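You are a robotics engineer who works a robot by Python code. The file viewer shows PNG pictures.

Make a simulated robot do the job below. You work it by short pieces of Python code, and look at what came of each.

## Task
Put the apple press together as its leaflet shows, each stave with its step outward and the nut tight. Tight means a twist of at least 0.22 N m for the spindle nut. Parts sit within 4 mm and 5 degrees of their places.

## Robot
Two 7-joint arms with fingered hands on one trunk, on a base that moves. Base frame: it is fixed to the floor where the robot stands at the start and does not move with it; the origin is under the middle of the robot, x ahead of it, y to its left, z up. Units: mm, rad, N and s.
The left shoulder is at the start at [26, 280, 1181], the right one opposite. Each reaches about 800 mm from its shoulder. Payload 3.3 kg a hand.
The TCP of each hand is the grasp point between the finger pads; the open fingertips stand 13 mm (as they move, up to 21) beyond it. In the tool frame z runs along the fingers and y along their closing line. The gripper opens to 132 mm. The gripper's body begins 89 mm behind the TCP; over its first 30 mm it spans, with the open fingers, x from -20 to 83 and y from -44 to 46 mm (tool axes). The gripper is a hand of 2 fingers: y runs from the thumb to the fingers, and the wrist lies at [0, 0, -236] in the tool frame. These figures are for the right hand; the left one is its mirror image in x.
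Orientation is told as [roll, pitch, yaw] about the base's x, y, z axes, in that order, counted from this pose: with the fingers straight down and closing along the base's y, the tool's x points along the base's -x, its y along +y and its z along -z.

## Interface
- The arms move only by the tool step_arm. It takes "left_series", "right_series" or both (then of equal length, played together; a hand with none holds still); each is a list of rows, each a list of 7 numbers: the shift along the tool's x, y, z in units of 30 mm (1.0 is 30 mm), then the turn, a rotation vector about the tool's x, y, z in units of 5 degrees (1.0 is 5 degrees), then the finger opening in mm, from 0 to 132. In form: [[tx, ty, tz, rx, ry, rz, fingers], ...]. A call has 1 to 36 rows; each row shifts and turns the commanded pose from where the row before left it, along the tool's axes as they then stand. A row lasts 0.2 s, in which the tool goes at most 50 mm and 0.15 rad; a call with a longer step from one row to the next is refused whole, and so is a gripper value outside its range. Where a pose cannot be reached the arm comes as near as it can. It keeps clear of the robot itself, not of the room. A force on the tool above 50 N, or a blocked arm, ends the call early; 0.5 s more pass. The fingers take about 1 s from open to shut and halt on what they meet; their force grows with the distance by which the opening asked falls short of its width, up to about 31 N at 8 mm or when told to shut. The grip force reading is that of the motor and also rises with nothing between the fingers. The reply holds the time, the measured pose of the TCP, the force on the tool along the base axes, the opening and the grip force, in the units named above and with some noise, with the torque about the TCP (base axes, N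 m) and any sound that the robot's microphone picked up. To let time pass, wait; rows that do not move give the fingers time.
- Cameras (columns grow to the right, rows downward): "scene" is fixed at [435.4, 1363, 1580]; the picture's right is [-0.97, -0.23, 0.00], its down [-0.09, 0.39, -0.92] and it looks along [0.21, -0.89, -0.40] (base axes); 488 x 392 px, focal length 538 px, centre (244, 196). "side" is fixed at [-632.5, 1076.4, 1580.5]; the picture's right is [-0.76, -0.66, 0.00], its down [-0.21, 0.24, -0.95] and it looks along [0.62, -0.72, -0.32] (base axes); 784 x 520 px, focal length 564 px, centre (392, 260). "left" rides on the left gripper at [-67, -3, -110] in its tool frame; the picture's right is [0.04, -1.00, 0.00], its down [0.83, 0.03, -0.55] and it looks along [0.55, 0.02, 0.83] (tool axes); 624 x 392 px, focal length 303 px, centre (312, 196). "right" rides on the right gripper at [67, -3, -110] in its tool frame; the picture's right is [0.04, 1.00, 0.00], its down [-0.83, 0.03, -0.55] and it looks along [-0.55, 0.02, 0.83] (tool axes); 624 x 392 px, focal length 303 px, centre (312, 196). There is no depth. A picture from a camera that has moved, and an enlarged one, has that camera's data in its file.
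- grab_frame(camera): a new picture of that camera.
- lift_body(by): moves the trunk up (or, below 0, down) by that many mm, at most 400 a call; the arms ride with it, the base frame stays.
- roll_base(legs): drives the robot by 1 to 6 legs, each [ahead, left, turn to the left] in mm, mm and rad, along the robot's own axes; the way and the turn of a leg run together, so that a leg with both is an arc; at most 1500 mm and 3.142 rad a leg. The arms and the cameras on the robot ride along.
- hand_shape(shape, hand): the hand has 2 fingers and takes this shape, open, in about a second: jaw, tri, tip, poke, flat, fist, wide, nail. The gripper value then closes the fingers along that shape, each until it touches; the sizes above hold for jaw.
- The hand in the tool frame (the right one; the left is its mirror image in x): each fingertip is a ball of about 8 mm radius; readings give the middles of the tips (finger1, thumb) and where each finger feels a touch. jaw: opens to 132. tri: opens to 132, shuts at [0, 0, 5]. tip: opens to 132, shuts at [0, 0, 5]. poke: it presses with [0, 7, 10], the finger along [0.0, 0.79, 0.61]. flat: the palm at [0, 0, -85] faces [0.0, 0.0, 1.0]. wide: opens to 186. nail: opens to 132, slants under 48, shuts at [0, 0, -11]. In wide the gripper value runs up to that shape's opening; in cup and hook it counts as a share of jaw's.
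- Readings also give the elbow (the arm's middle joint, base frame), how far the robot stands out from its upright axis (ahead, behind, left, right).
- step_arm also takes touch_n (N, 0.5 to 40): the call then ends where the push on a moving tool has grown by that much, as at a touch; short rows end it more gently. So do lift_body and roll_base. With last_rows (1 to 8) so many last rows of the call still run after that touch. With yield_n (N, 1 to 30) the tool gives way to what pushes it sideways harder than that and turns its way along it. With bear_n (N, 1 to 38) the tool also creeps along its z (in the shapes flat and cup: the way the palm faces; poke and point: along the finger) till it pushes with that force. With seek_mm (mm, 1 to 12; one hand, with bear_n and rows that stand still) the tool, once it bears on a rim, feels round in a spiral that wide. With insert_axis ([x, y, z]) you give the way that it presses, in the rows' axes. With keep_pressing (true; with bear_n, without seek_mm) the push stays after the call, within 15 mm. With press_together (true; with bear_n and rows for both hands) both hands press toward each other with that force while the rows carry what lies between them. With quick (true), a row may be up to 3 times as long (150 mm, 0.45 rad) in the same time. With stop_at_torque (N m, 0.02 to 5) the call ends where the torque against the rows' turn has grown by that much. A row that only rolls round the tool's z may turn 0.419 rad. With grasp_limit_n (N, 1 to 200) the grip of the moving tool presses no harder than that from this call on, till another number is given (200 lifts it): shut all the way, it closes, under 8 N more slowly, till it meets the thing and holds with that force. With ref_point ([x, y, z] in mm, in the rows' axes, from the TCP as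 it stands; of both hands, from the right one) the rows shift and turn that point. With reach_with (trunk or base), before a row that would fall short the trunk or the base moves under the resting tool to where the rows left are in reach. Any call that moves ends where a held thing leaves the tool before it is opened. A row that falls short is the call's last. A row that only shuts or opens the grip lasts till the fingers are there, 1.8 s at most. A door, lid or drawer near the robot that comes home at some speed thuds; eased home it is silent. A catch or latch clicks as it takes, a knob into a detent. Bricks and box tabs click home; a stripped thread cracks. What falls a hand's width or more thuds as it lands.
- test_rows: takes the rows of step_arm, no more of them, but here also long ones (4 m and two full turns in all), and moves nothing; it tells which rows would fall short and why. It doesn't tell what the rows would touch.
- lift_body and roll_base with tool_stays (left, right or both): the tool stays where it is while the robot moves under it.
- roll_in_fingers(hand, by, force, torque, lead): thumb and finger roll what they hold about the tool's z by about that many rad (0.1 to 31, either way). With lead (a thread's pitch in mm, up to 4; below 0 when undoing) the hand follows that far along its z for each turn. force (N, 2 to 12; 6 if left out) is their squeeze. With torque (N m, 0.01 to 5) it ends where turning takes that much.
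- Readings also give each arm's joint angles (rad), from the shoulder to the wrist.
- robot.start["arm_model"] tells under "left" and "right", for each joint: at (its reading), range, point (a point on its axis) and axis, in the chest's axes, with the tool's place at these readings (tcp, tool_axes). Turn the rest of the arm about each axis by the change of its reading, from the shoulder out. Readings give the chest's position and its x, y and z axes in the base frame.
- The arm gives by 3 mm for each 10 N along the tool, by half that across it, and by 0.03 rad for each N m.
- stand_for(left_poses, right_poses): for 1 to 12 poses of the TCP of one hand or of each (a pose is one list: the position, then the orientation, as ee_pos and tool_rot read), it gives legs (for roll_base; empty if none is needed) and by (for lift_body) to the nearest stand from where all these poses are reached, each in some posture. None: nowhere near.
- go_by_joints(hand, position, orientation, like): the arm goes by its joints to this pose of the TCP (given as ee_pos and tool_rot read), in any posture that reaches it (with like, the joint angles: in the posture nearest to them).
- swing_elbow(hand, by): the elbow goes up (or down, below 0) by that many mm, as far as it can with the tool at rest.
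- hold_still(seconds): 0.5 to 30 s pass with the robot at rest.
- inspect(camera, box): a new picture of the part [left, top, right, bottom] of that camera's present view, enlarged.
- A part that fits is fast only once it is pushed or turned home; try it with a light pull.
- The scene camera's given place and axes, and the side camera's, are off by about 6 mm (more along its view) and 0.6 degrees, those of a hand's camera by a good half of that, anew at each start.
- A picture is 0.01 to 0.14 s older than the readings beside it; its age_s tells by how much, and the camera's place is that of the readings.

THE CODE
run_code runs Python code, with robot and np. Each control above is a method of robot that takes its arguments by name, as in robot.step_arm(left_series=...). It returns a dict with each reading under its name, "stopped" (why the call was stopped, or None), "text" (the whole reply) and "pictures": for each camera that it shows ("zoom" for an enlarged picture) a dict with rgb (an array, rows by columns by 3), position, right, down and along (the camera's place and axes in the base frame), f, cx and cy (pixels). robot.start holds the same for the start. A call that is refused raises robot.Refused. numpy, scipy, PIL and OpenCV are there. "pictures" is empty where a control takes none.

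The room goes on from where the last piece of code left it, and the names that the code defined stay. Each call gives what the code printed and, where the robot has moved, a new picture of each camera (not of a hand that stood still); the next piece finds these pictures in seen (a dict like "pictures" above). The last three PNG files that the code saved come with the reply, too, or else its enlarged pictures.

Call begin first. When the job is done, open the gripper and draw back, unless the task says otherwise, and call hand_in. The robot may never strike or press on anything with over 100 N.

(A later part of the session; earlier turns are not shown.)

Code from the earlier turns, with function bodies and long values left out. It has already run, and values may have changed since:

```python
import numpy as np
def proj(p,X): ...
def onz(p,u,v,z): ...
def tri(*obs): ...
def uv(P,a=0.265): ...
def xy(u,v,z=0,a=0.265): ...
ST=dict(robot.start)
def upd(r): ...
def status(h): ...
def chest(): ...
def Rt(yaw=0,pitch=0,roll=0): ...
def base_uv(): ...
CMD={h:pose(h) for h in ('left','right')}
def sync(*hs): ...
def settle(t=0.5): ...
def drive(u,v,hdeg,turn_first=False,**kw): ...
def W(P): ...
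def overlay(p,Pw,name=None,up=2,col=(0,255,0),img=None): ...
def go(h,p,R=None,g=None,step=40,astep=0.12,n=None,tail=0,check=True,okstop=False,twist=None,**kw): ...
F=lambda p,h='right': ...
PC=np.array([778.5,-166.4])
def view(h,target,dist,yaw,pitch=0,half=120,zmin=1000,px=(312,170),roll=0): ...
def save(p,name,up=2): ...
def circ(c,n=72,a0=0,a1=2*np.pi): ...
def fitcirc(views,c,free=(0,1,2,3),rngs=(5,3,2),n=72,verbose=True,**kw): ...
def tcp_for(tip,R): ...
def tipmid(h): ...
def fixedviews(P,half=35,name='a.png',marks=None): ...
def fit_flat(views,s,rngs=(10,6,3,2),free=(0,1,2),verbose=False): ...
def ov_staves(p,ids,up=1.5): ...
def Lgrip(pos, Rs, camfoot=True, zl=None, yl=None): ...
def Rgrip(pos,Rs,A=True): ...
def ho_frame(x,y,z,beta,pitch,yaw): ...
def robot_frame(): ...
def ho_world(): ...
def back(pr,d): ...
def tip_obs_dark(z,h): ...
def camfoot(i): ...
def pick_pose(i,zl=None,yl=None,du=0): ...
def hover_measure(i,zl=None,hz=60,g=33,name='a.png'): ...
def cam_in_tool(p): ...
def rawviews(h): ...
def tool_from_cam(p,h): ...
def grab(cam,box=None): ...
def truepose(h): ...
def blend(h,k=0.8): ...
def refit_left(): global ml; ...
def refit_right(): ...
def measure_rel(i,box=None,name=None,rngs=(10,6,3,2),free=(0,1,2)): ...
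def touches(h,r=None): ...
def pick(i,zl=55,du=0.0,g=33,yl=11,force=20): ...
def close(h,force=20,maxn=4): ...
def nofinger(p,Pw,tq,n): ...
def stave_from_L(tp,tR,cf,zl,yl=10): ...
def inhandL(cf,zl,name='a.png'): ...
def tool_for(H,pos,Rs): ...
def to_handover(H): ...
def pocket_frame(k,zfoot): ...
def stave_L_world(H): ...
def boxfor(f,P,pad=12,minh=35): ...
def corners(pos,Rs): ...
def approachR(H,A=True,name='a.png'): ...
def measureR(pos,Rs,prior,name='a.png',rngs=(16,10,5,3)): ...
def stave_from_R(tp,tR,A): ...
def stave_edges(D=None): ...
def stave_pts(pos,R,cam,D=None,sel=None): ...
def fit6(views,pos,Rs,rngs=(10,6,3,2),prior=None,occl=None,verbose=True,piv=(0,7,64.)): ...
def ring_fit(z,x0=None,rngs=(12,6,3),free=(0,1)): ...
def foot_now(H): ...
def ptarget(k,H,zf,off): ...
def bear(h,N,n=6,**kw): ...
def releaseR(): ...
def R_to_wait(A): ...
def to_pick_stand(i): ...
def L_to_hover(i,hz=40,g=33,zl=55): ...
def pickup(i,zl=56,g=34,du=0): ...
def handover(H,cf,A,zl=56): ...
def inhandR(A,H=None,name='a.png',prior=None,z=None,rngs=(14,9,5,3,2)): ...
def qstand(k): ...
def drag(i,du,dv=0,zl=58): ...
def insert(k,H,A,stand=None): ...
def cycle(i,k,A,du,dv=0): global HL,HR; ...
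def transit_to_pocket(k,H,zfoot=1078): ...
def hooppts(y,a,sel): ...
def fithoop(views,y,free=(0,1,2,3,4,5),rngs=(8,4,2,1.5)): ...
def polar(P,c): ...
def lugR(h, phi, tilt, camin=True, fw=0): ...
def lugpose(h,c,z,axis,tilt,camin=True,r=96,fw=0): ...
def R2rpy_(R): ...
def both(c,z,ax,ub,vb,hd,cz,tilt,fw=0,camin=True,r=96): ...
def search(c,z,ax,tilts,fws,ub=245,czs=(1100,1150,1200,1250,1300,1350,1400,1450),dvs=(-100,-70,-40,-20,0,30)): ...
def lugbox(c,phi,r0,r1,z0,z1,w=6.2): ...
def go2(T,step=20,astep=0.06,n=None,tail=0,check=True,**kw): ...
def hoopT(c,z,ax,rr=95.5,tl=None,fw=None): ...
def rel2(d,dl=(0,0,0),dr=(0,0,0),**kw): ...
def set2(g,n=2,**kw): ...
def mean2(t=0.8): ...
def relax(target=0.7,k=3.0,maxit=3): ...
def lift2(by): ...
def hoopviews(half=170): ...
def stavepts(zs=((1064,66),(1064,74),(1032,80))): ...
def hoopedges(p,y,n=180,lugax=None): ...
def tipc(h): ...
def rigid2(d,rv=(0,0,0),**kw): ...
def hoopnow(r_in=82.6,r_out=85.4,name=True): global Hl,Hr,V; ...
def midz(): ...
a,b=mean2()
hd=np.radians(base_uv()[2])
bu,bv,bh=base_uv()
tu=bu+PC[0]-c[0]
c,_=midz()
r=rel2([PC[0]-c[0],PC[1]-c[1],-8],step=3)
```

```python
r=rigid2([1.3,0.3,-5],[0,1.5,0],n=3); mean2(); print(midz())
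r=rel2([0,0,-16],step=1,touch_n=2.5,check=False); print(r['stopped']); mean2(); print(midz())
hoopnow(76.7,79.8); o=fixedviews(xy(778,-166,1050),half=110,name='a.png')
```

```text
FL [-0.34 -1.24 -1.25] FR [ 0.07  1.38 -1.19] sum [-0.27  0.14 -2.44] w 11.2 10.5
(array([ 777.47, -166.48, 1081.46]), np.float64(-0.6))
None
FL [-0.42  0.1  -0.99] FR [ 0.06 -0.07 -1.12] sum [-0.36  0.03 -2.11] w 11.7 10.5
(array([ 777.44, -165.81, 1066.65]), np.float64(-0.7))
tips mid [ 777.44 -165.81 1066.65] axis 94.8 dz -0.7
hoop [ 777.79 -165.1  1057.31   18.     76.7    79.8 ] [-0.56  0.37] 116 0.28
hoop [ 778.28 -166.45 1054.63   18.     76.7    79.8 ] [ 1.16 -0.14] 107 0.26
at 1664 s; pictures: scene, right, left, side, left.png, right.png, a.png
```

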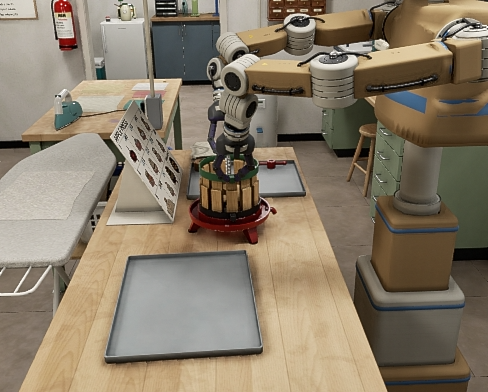

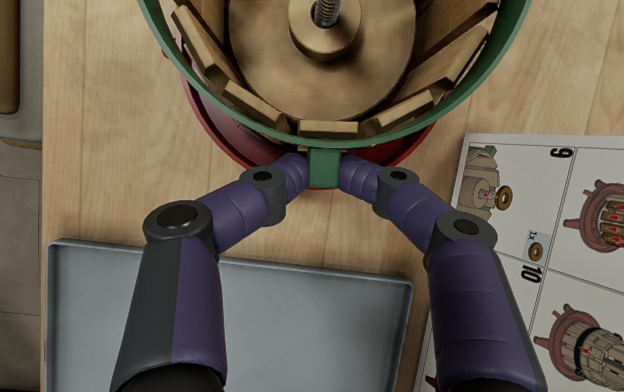

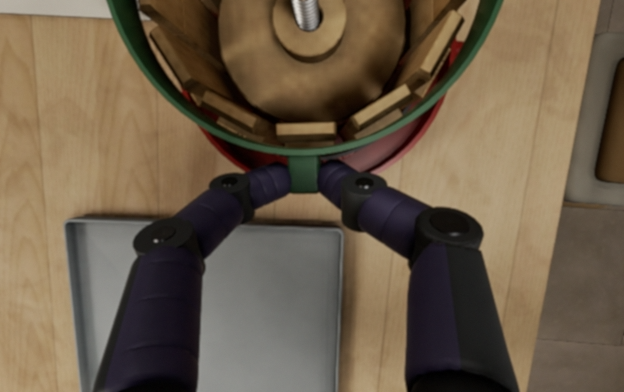

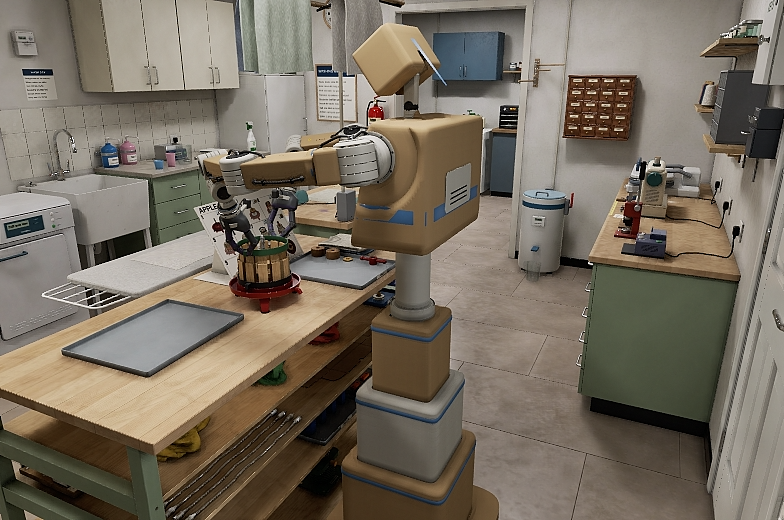

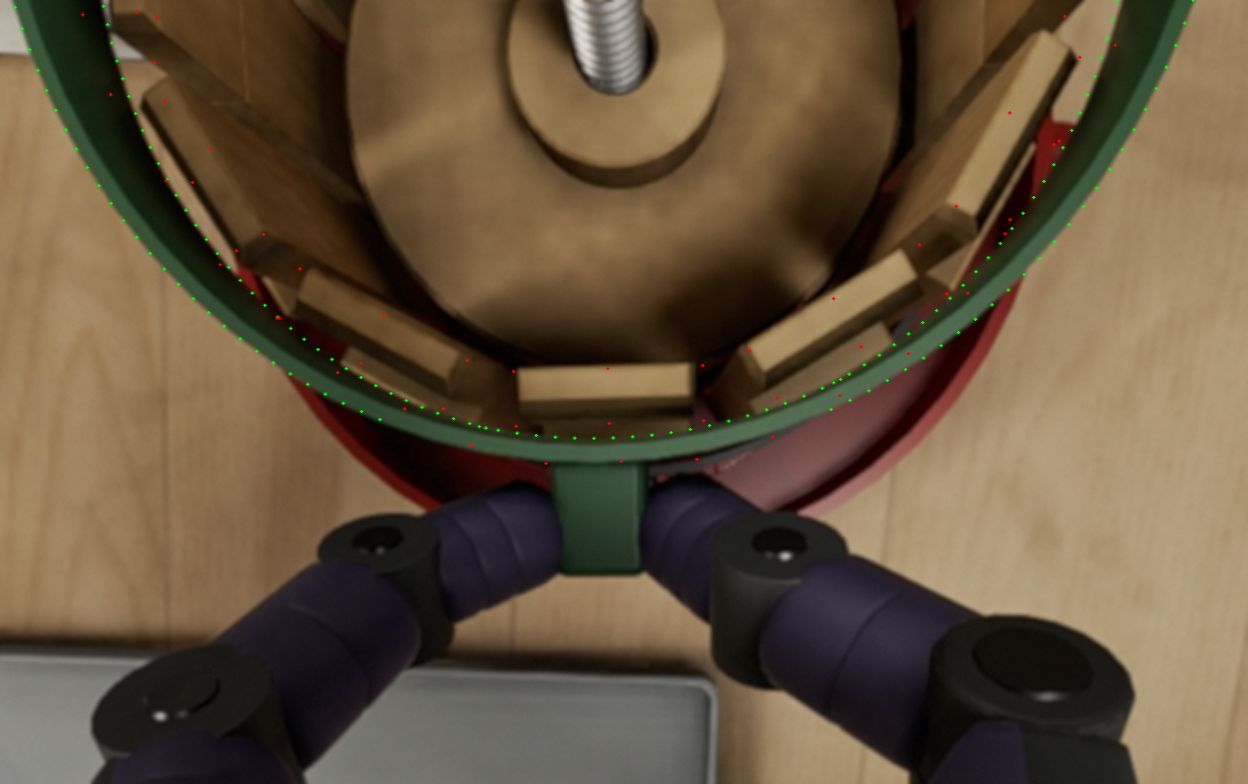

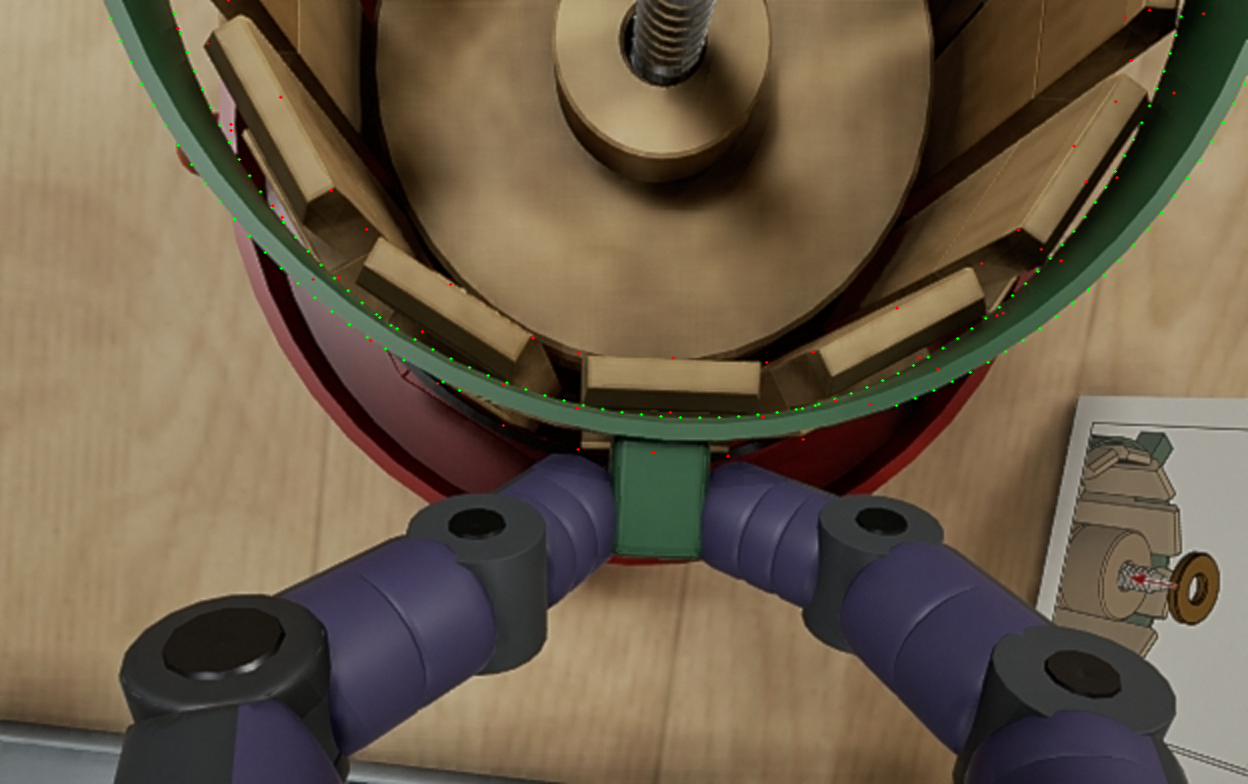

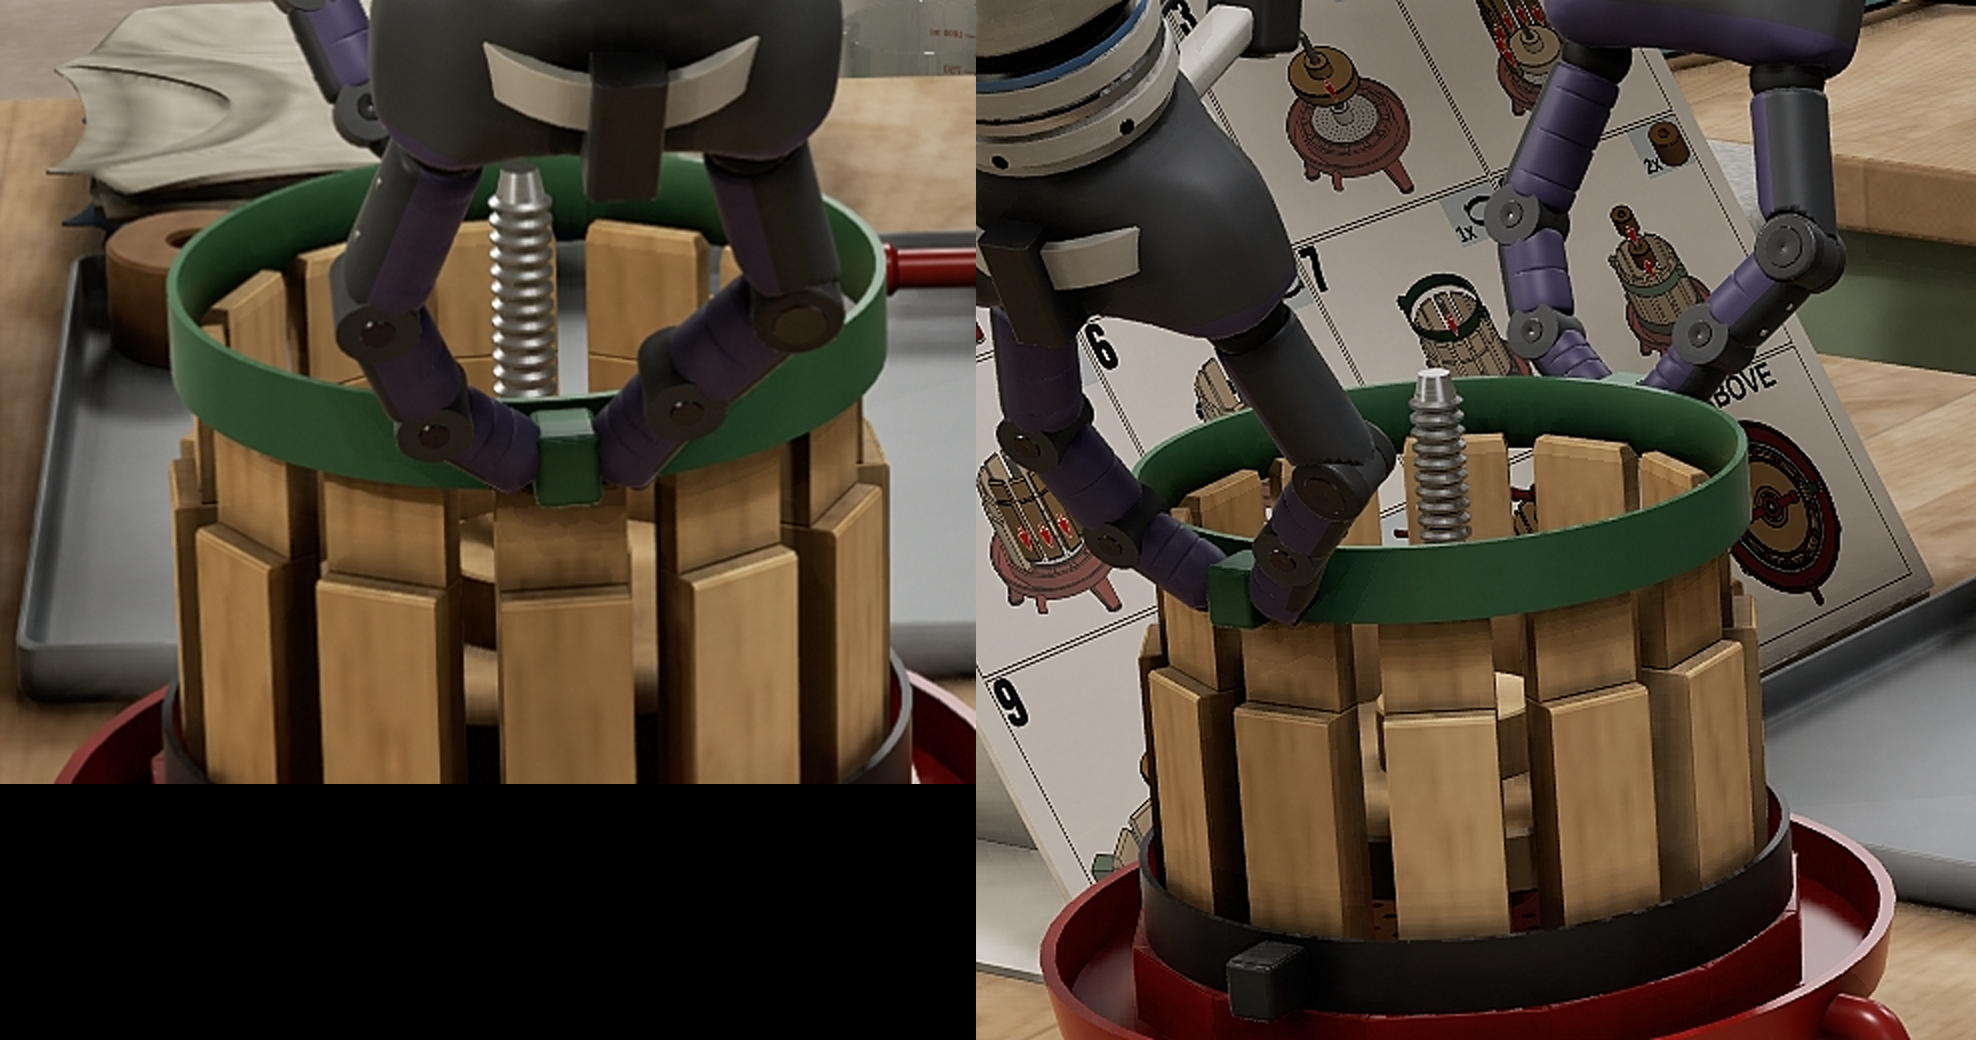

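```python
r=rel2([0.5,-0.6,-17],step=1.7,touch_n=2.5,check=False); print(r['stopped']); mean2(); print(midz())
def setdown(maxit=12):
    for i in range(maxit):
        a,b=mean2()
        dl=0 if a[2]>0.6 else -1; dr=0 if b[2]>0.6 else -1
        if dl==0 and dr==0: return True
        if a[2]>3: dl=0.4
        if b[2]>3: dr=0.4
        rel2([0,0,0],dl=(0,0,dl*0.9),dr=(0,0,dr*0.9),n=1,check=False)
    return False
print(setdown(),midz())
o=fixedviews(xy(778,-166,1040),half=110,name='a.png')
```

```text
None
FL [-0.32  1.4  -1.13] FR [ 0.1  -1.03 -0.95] sum [-0.22  0.37 -2.08] w 11.7 10.5
(array([ 778.49, -165.94, 1049.59]), np.float64(1.3))
FL [-0.33  1.37 -1.2 ] FR [ 0.45 -1.44 -1.  ] sum [ 0.12 -0.07 -2.2 ] w 11.7 10.5
FL [-0.29  0.9  -1.37] FR [ 0.62 -0.4  -1.13] sum [ 0.33  0.5  -2.5 ] w 11.7 10.5
FL [-0.7   1.61 -1.13] FR [ 0.17 -2.07 -1.31] sum [-0.53 -0.46 -2.44] w 11.7 10.5
FL [-0.17  1.25 -1.44] FR [ 0.53 -1.25 -1.3 ] sum [ 0.36  0.   -2.74] w 11.7 10.5
FL [-0.33  1.07 -1.16] FR [ 0.76 -0.51 -0.99] sum [ 0.43  0.56 -2.15] w 11.7 10.5
FL [-0.24  0.76 -1.29] FR [ 0.27 -1.26 -0.87] sum [ 0.03 -0.5  -2.16] w 11.7 10.5
FL [-0.17  0.6  -1.28] FR [ 0.46 -0.6  -0.96] sum [ 0.29  0.   -2.24] w 11.7 10.5
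FL [-0.5   0.62 -1.14] FR [ 0.01 -0.73 -1.54] sum [-0.49 -0.11 -2.68] w 11.7 10.5
FL [-0.55  0.33 -1.18] FR [ 0.34 -0.54 -1.51] sum [-0.21 -0.21 -2.69] w 11.7 10.5
FL [-0.46  1.78 -0.88] FR [ 0.45 -1.76 -1.26] sum [-0.01  0.02 -2.14] w 11.3 10.5
FL [-0.35  2.1  -0.13] FR [ 0.26 -2.32 -0.62] sum [-0.09 -0.22 -0.75] w 11.3 10.5
FL [0.19 0.43 1.53] FR [ 0.8  -0.53  2.18] sum [ 0.99 -0.1   3.71] w 11.3 10.5
True (array([ 777.94, -165.35, 1039.25]), np.float64(1.4))
at 1684 s; pictures: scene, right, left, side, a.png
```

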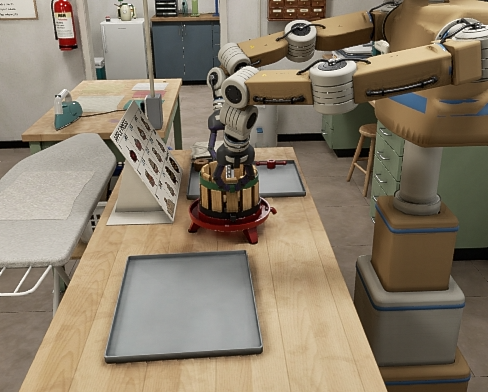

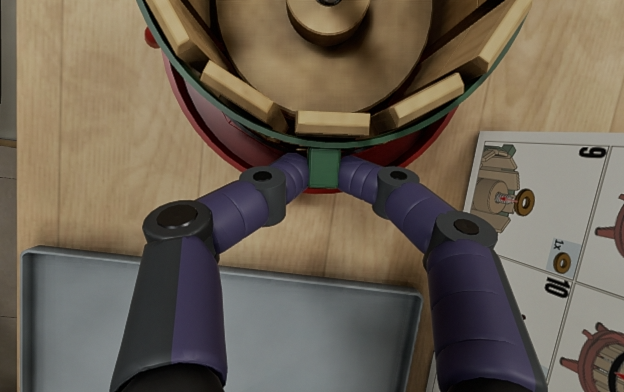

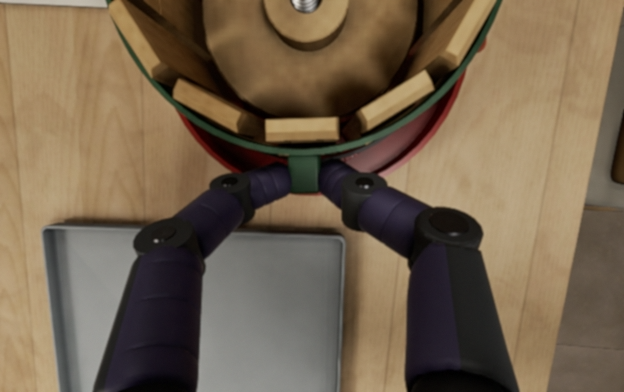

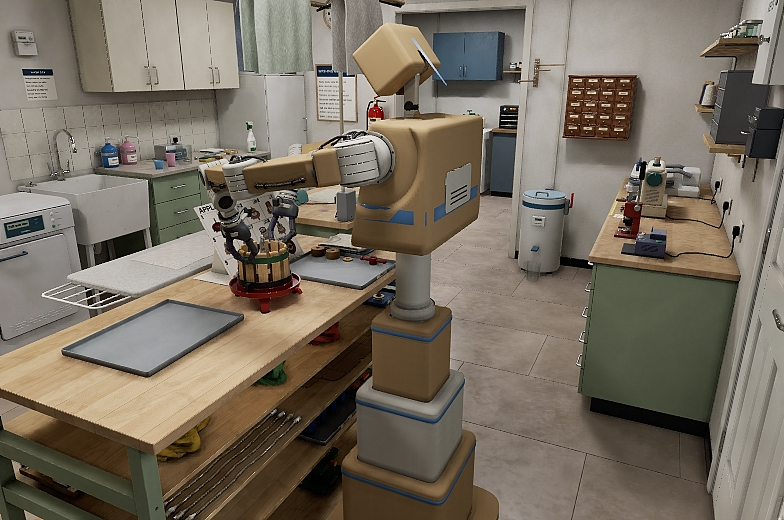

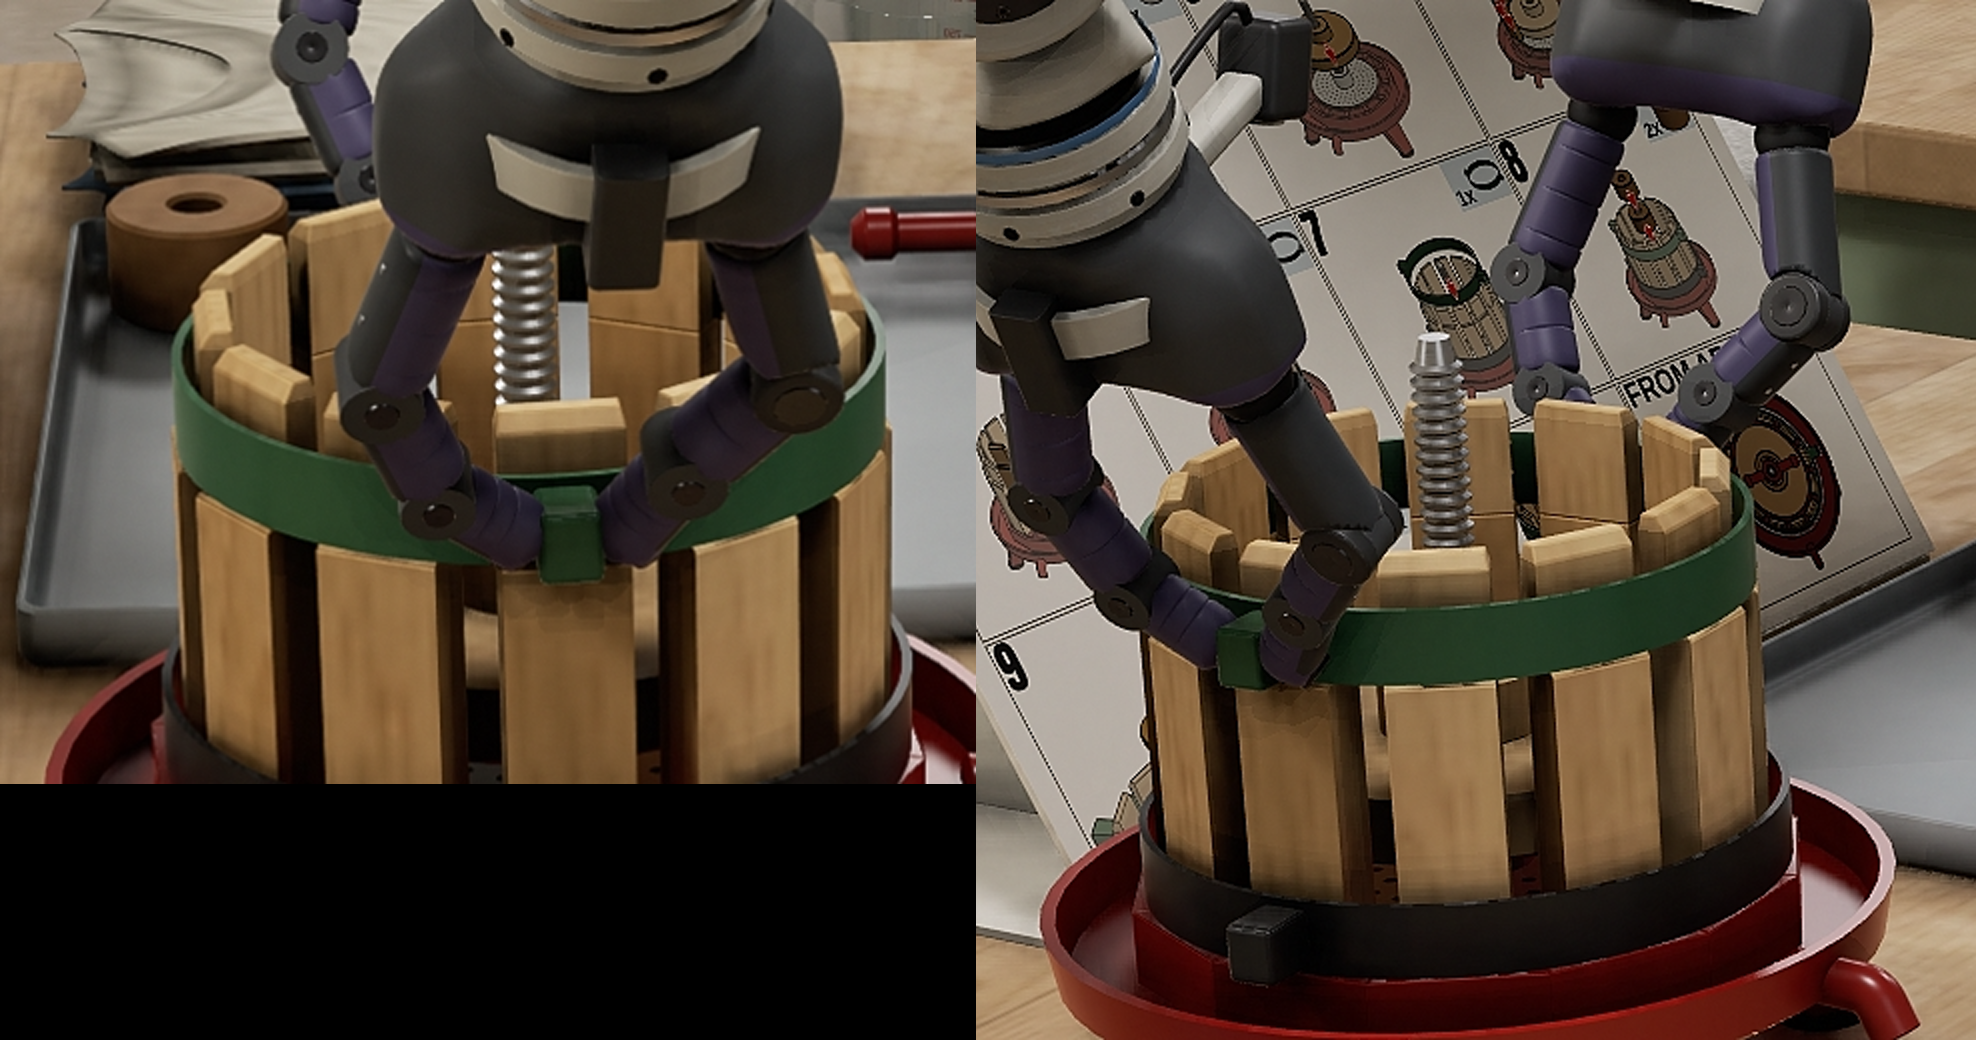

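```python
set2(25,4); mean2()
r=rel2([0,0,30],dl=(-1,12,0),dr=(1,-12,0),step=5,touch_n=4); print(r['stopped'])
r=rel2([-30,0,40],dl=(0,10,0),dr=(0,-10,0),step=12); lift2(45); print(tipmid('left'),tipmid('right'),chest()[0])
o=fixedviews(xy(778,-166,1005),half=130,name='a.png')
```

```text
FL [ 0.06 -0.28 -0.22] FR [0.45 0.   0.12] sum [ 0.51 -0.28 -0.1 ] w 24.6 26.1
None
None [-1.2  1.1 41.4]
[ 738.52  -54.04 1154.87] [ 755.87 -277.11 1153.58] [ 291.   -86.7 1438.8]
at 1692 s; pictures: scene, right, left, side, a.png
```

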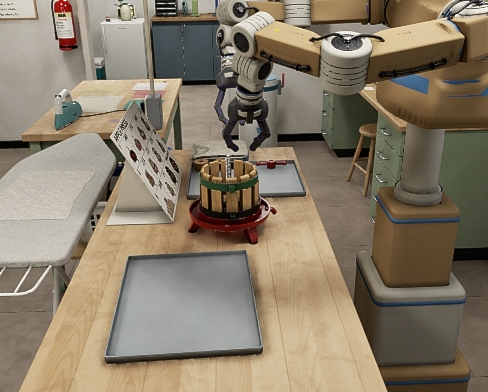

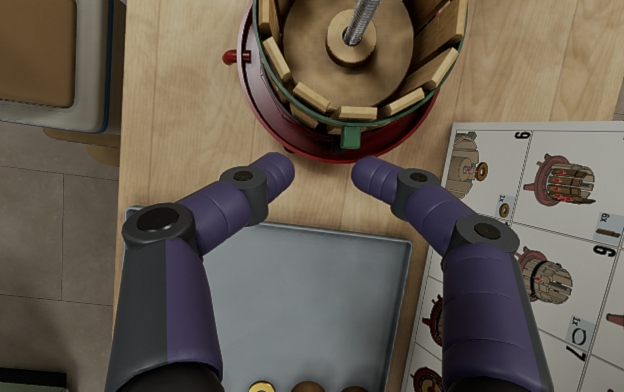

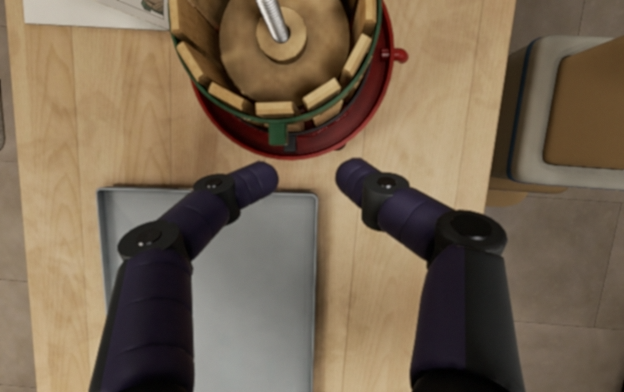

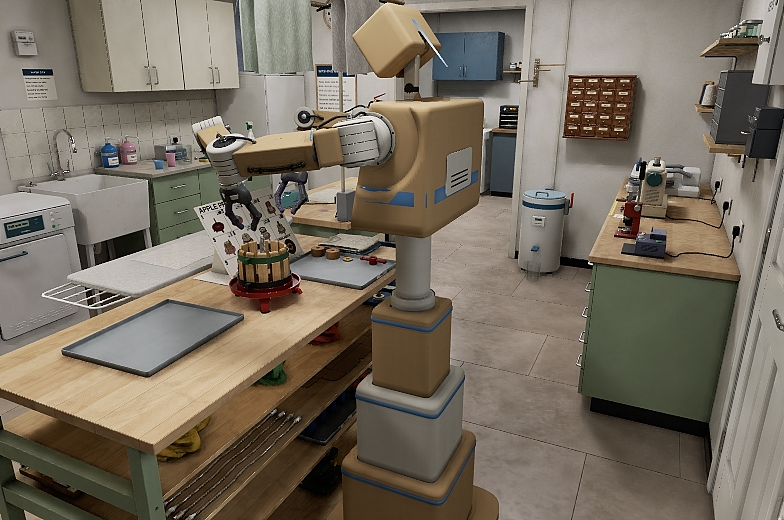

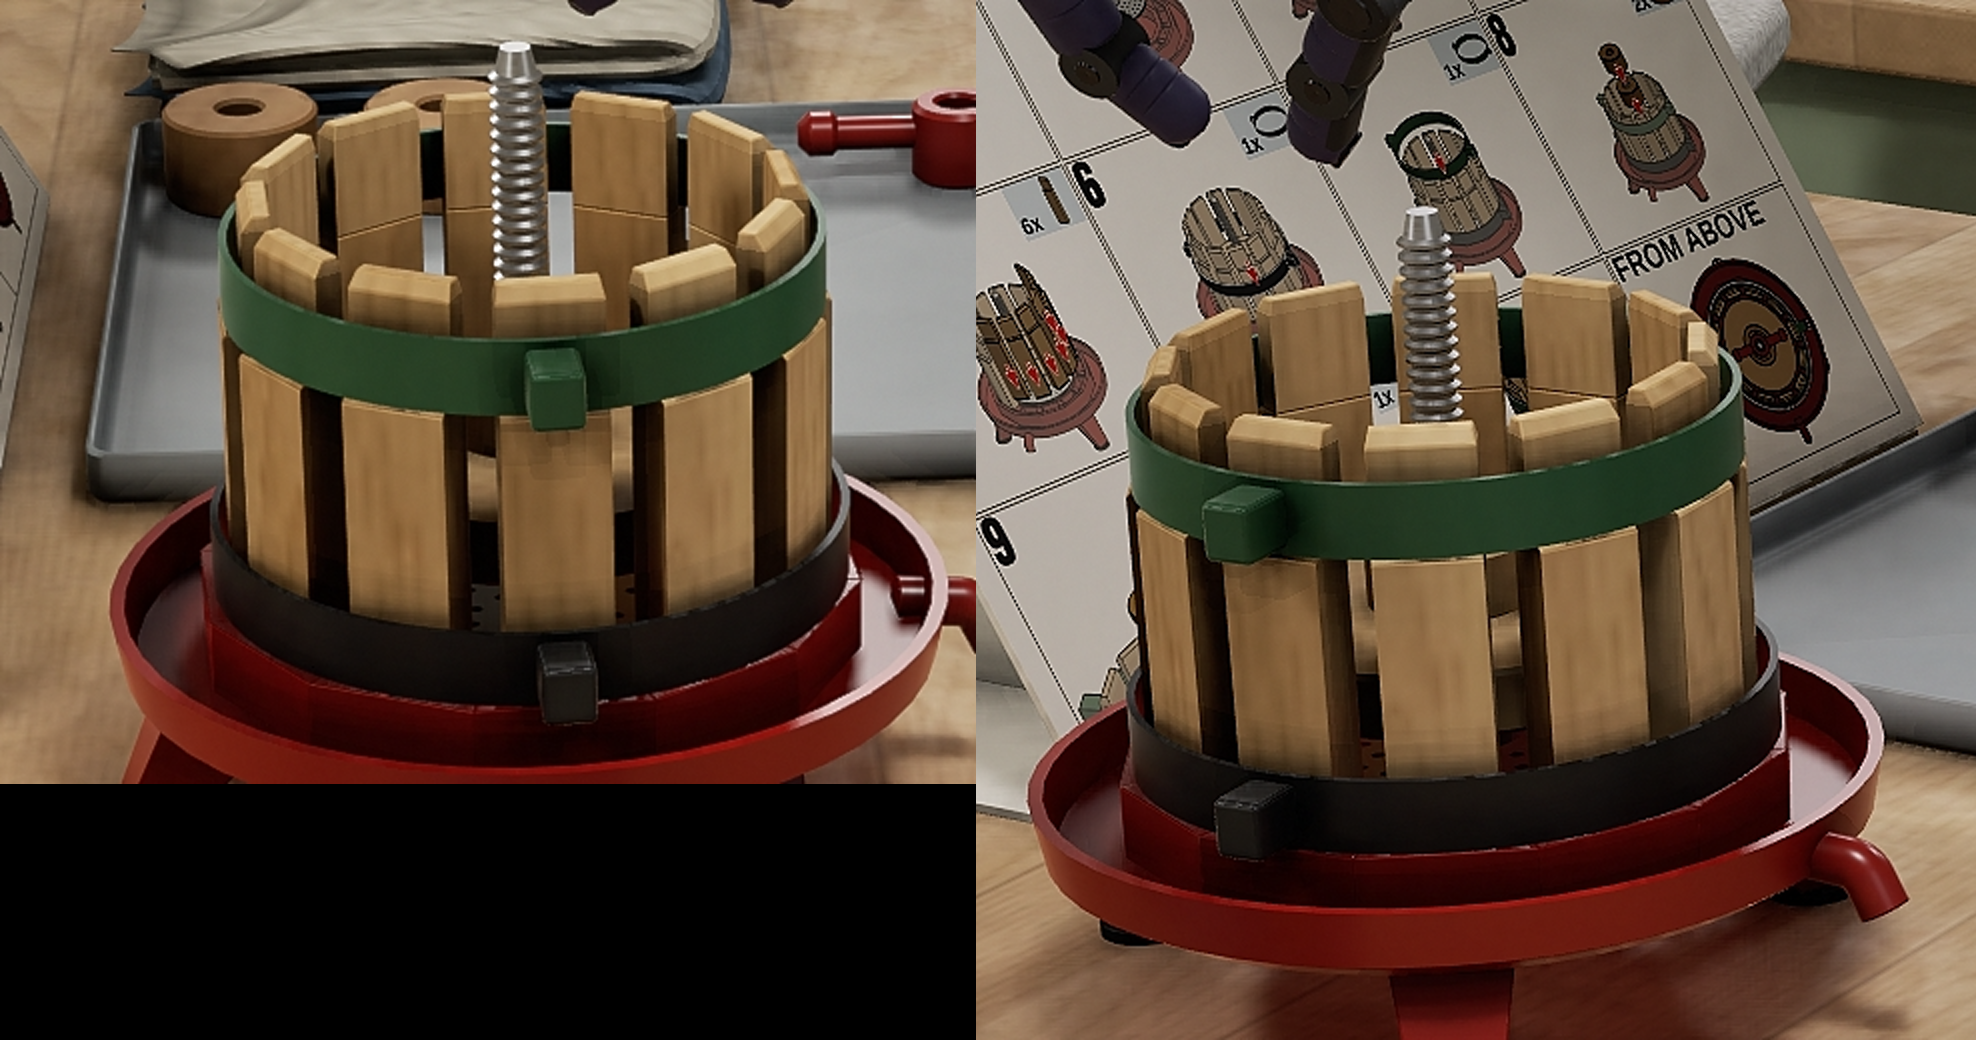

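```python
go('left',CMD['left'][0]+W([-90,140,10]),g=40); 
go('right',xy(700,-330,1165),Rt(np.radians(-45)),g=132); status('right')
drive(196,-395,0); drive(196,-395,45); print(tipmid('right'),tipmid('left'),chest()[0][2],ST['stands out'])
r=upd(robot.lift_body(by=-30,tool_stays='both')); settle(); sync()
BV=[]
go('right',xy(740,-480,1130))
BV.append(view('right',xy(836,-626,910),230,-45,0,half=90))
BV.append(view('right',xy(836,-626,910),230,30,10,half=90))
save(BV[0][1],'a.png'); save(BV[1][1],'b.png'); status('right')
```

```text
right pos [ 759.  -134.6 1164.3] rot [0.001, 0.0, -0.522] F [0.1, -0.9, 0.4] M [0.01, 0.03, -0.03] w 130.2 gf 0.1 q [ 1.83  0.22 -1.9   1.35 -1.35  0.3   1.91]
base [ 198.58 -388.88    0.  ]
base [ 192.69 -398.37   45.66]
[ 626.88 -195.1  1159.7 ] [ 295.6    57.57 1163.37] 1436.6 [512.0, 310.0, 571.0, 386.0]
right pos [ 954.1 -405.5 1007.7] rot [0.001, 0.173, 0.794] F [0.5, -0.5, 0.2] M [0.05, -0.01, -0.01] w 130.2 gf 0.1 q [ 1.76  1.23 -2.34  1.17 -1.21  0.32  0.2 ]
at 1712 s; pictures: scene, right, left, side, a.png, b.png
```

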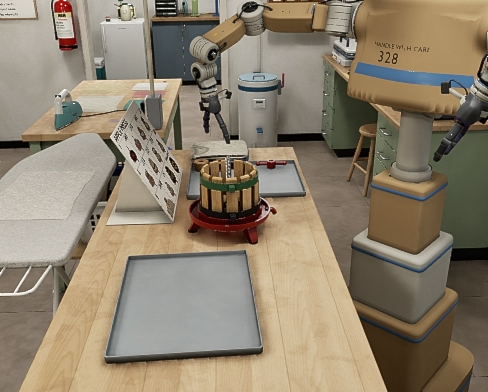

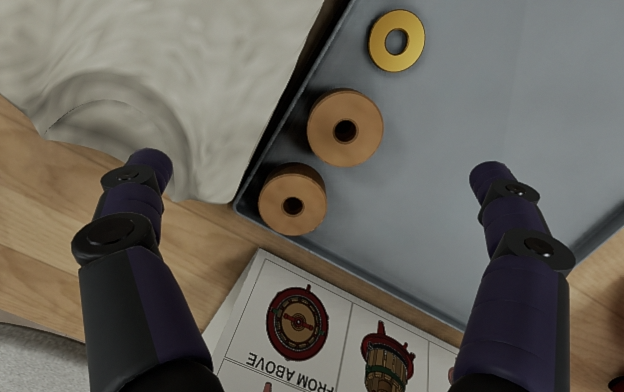

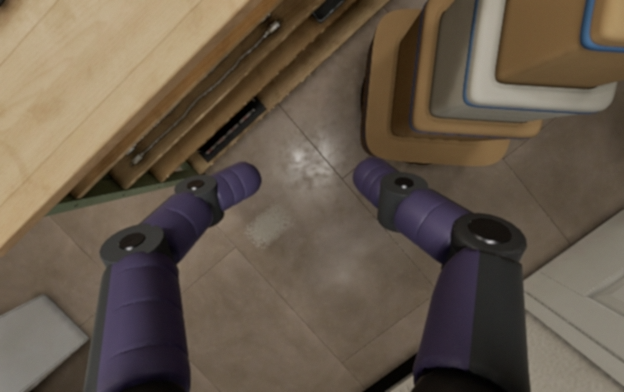

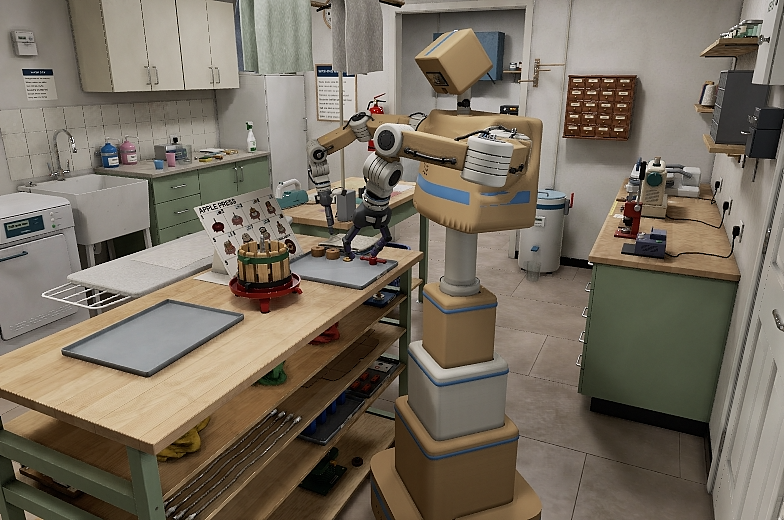

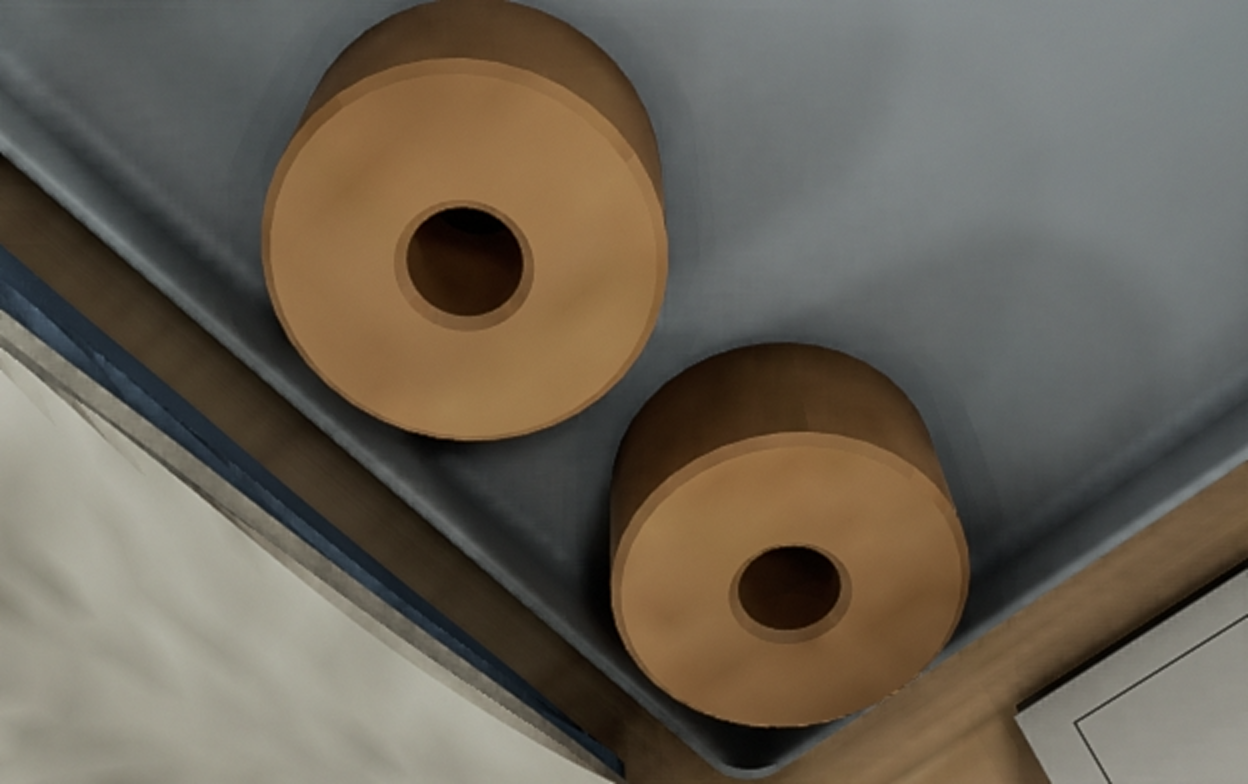

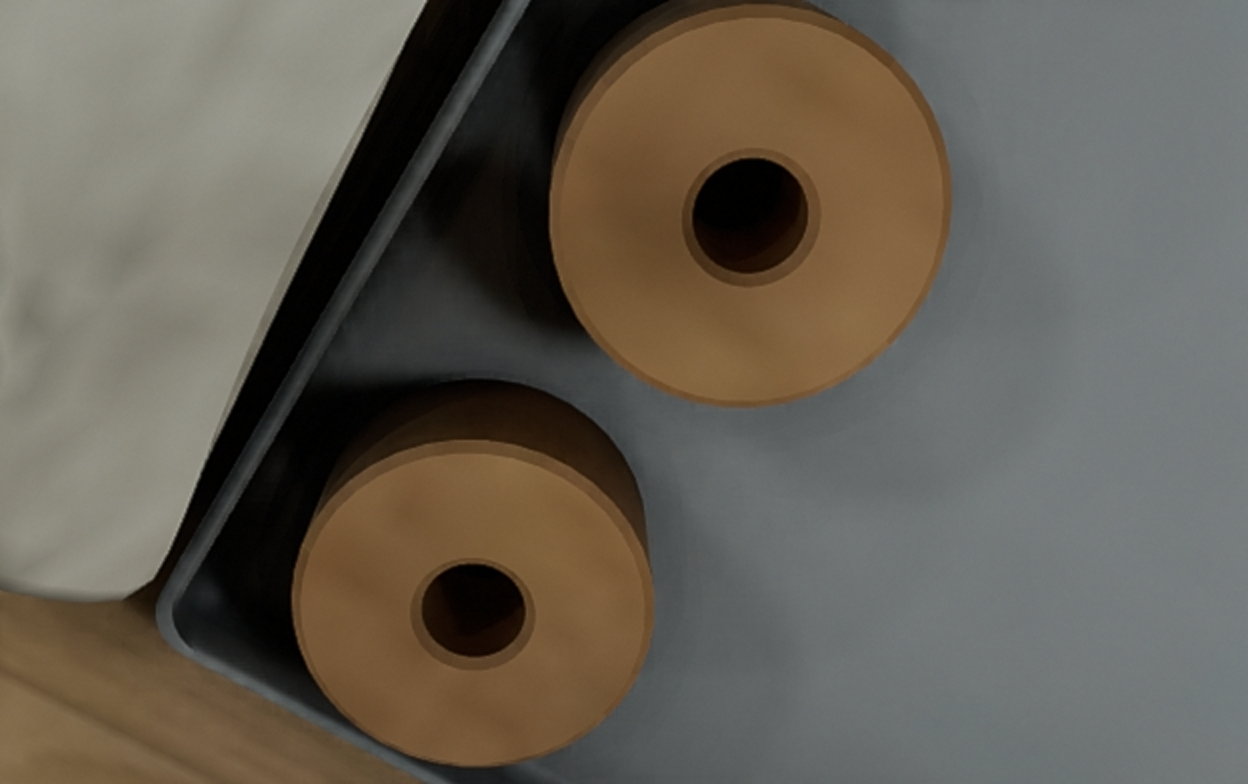

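```python
vs=[BV[0][1],BV[1][1]]
for (a,b) in (((465,265),(751,217)),((790,593),(473,614))):
    P,e=tri((vs[0],a[0]/2,a[1]/2),(vs[1],b[0]/2,b[1]/2)); q=uv(P); print(q,e)
B=[]
for (a,b) in (((465,261),(750,214)),((789,587),(473,609))):
    P,e=tri((vs[0],a[0]/2,a[1]/2),(vs[1],b[0]/2,b[1]/2)); q=uv(P)
    hole=fitcirc(vs,[q[0],q[1],q[2],7.5],rngs=(2.5,1.5)); out=fitcirc(vs,[q[0],q[1],q[2],26],rngs=(5,3,2)); B.append((hole,out))
im=overlay(vs[0],np.vstack([circ(c)[0] for b in B for c in b]+[circ([b[1][0],b[1][1],887,b[1][3]])[0] for b in B]),'a.png')
# cloth edge, tray rim, leaflet corner
print('tray corner',uv(tri((vs[0],752/2,776/2),(vs[1],160/2,628/2))[0]))
print('leaflet corner',uv(tri((BV[0][1],1015/2,714/2),(BV[1][0],258,249))[0]))
for z in (900,920,935): print(z,[uv(onz(vs[1],a/2,b/2,z)).round(0)[:2] for a,b in [(420,10),(300,250),(160,575)]],[uv(onz(vs[0],a/2,b/2,z)).round(0)[:2] for a,b in [(0,345),(300,570),(570,775)]])
```

```text
[ 804.8  -626.82  916.12] [0.1, 0.1]
[ 874.66 -628.    916.45] [0.2, 0.2]
circle [ 804.82 -626.81  915.49    7.67] 142 0.5
circle [ 804.75 -626.87  915.34   26.85] 140 0.48
circle [ 874.73 -627.95  915.3     7.66] 144 0.48
circle [ 874.74 -628.03  915.15   26.85] 142 0.5
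tray corner [ 913.42 -665.48  895.85]
leaflet corner [ 945.3  -626.54  882.57]
900 [array([ 808., -678.]), array([ 846., -676.]), array([ 903., -670.])] [array([ 771., -692.]), array([ 828., -689.]), array([ 889., -687.])]
920 [array([ 805., -677.]), array([ 840., -675.]), array([ 892., -670.])] [array([ 770., -679.]), array([ 821., -677.]), array([ 876., -675.])]
935 [array([ 804., -677.]), array([ 836., -675.]), array([ 884., -670.])] [array([ 769., -670.]), array([ 816., -668.]), array([ 867., -666.])]
at 1712 s; pictures: a.png
```

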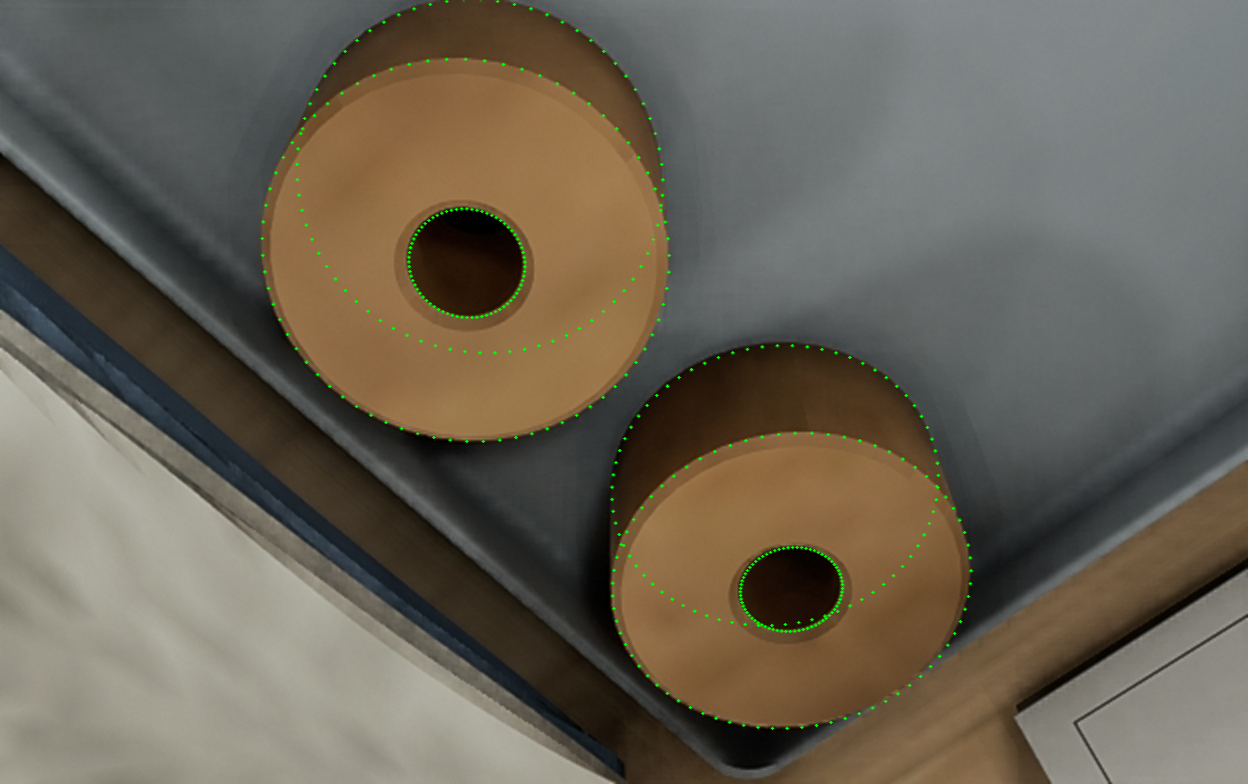

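```python
def approach(tip,R,g,hs=(70,22)):
    p=tcp_for(tip,R)
    go('right',p+[0,0,hs[0]],R,g=g); settle(); e=blend('right')
    go('right',p+[0,0,hs[1]],R,step=20); settle(); e2=blend('right',0.6); print('blend',e,e2); return p
def ttip(h='right'):
    tp,tR=truepose(h); return uv(tp+5*tR[:,2]).round(2)
Rb=Rt(np.radians(-55)); b1=np.array([804.8,-626.8,911.3])
go('right',xy(800,-600,1010),Rb,g=64)
p=approach(xy(*b1),Rb,64)
r=go('right',p,Rb,step=6,touch_n=3); settle(); print(r['stopped'],ttip(),tipmid('right'))
f=F(grab('right')); c=proj(f,p); z=F(grab('right',[c[0]-130,c[1]-82,c[0]+130,c[1]+82]))
hole=fitcirc([z],B[0][0],free=(0,1),rngs=(8,4,2)); overlay(z,np.vstack([circ(hole)[0],circ(np.r_[hole[:3],26.85])[0]]),'a.png')
```

```text
blend [ 2.   -2.18 -0.25] [ 0.63 -0.66 -0.83]
None [ 804.11 -625.58  912.13] [ 804.43 -625.31  911.5 ]
circle [ 803.79 -626.79  915.49    7.67] 72 0.49
at 1720 s; pictures: scene, right, side, a.png
```

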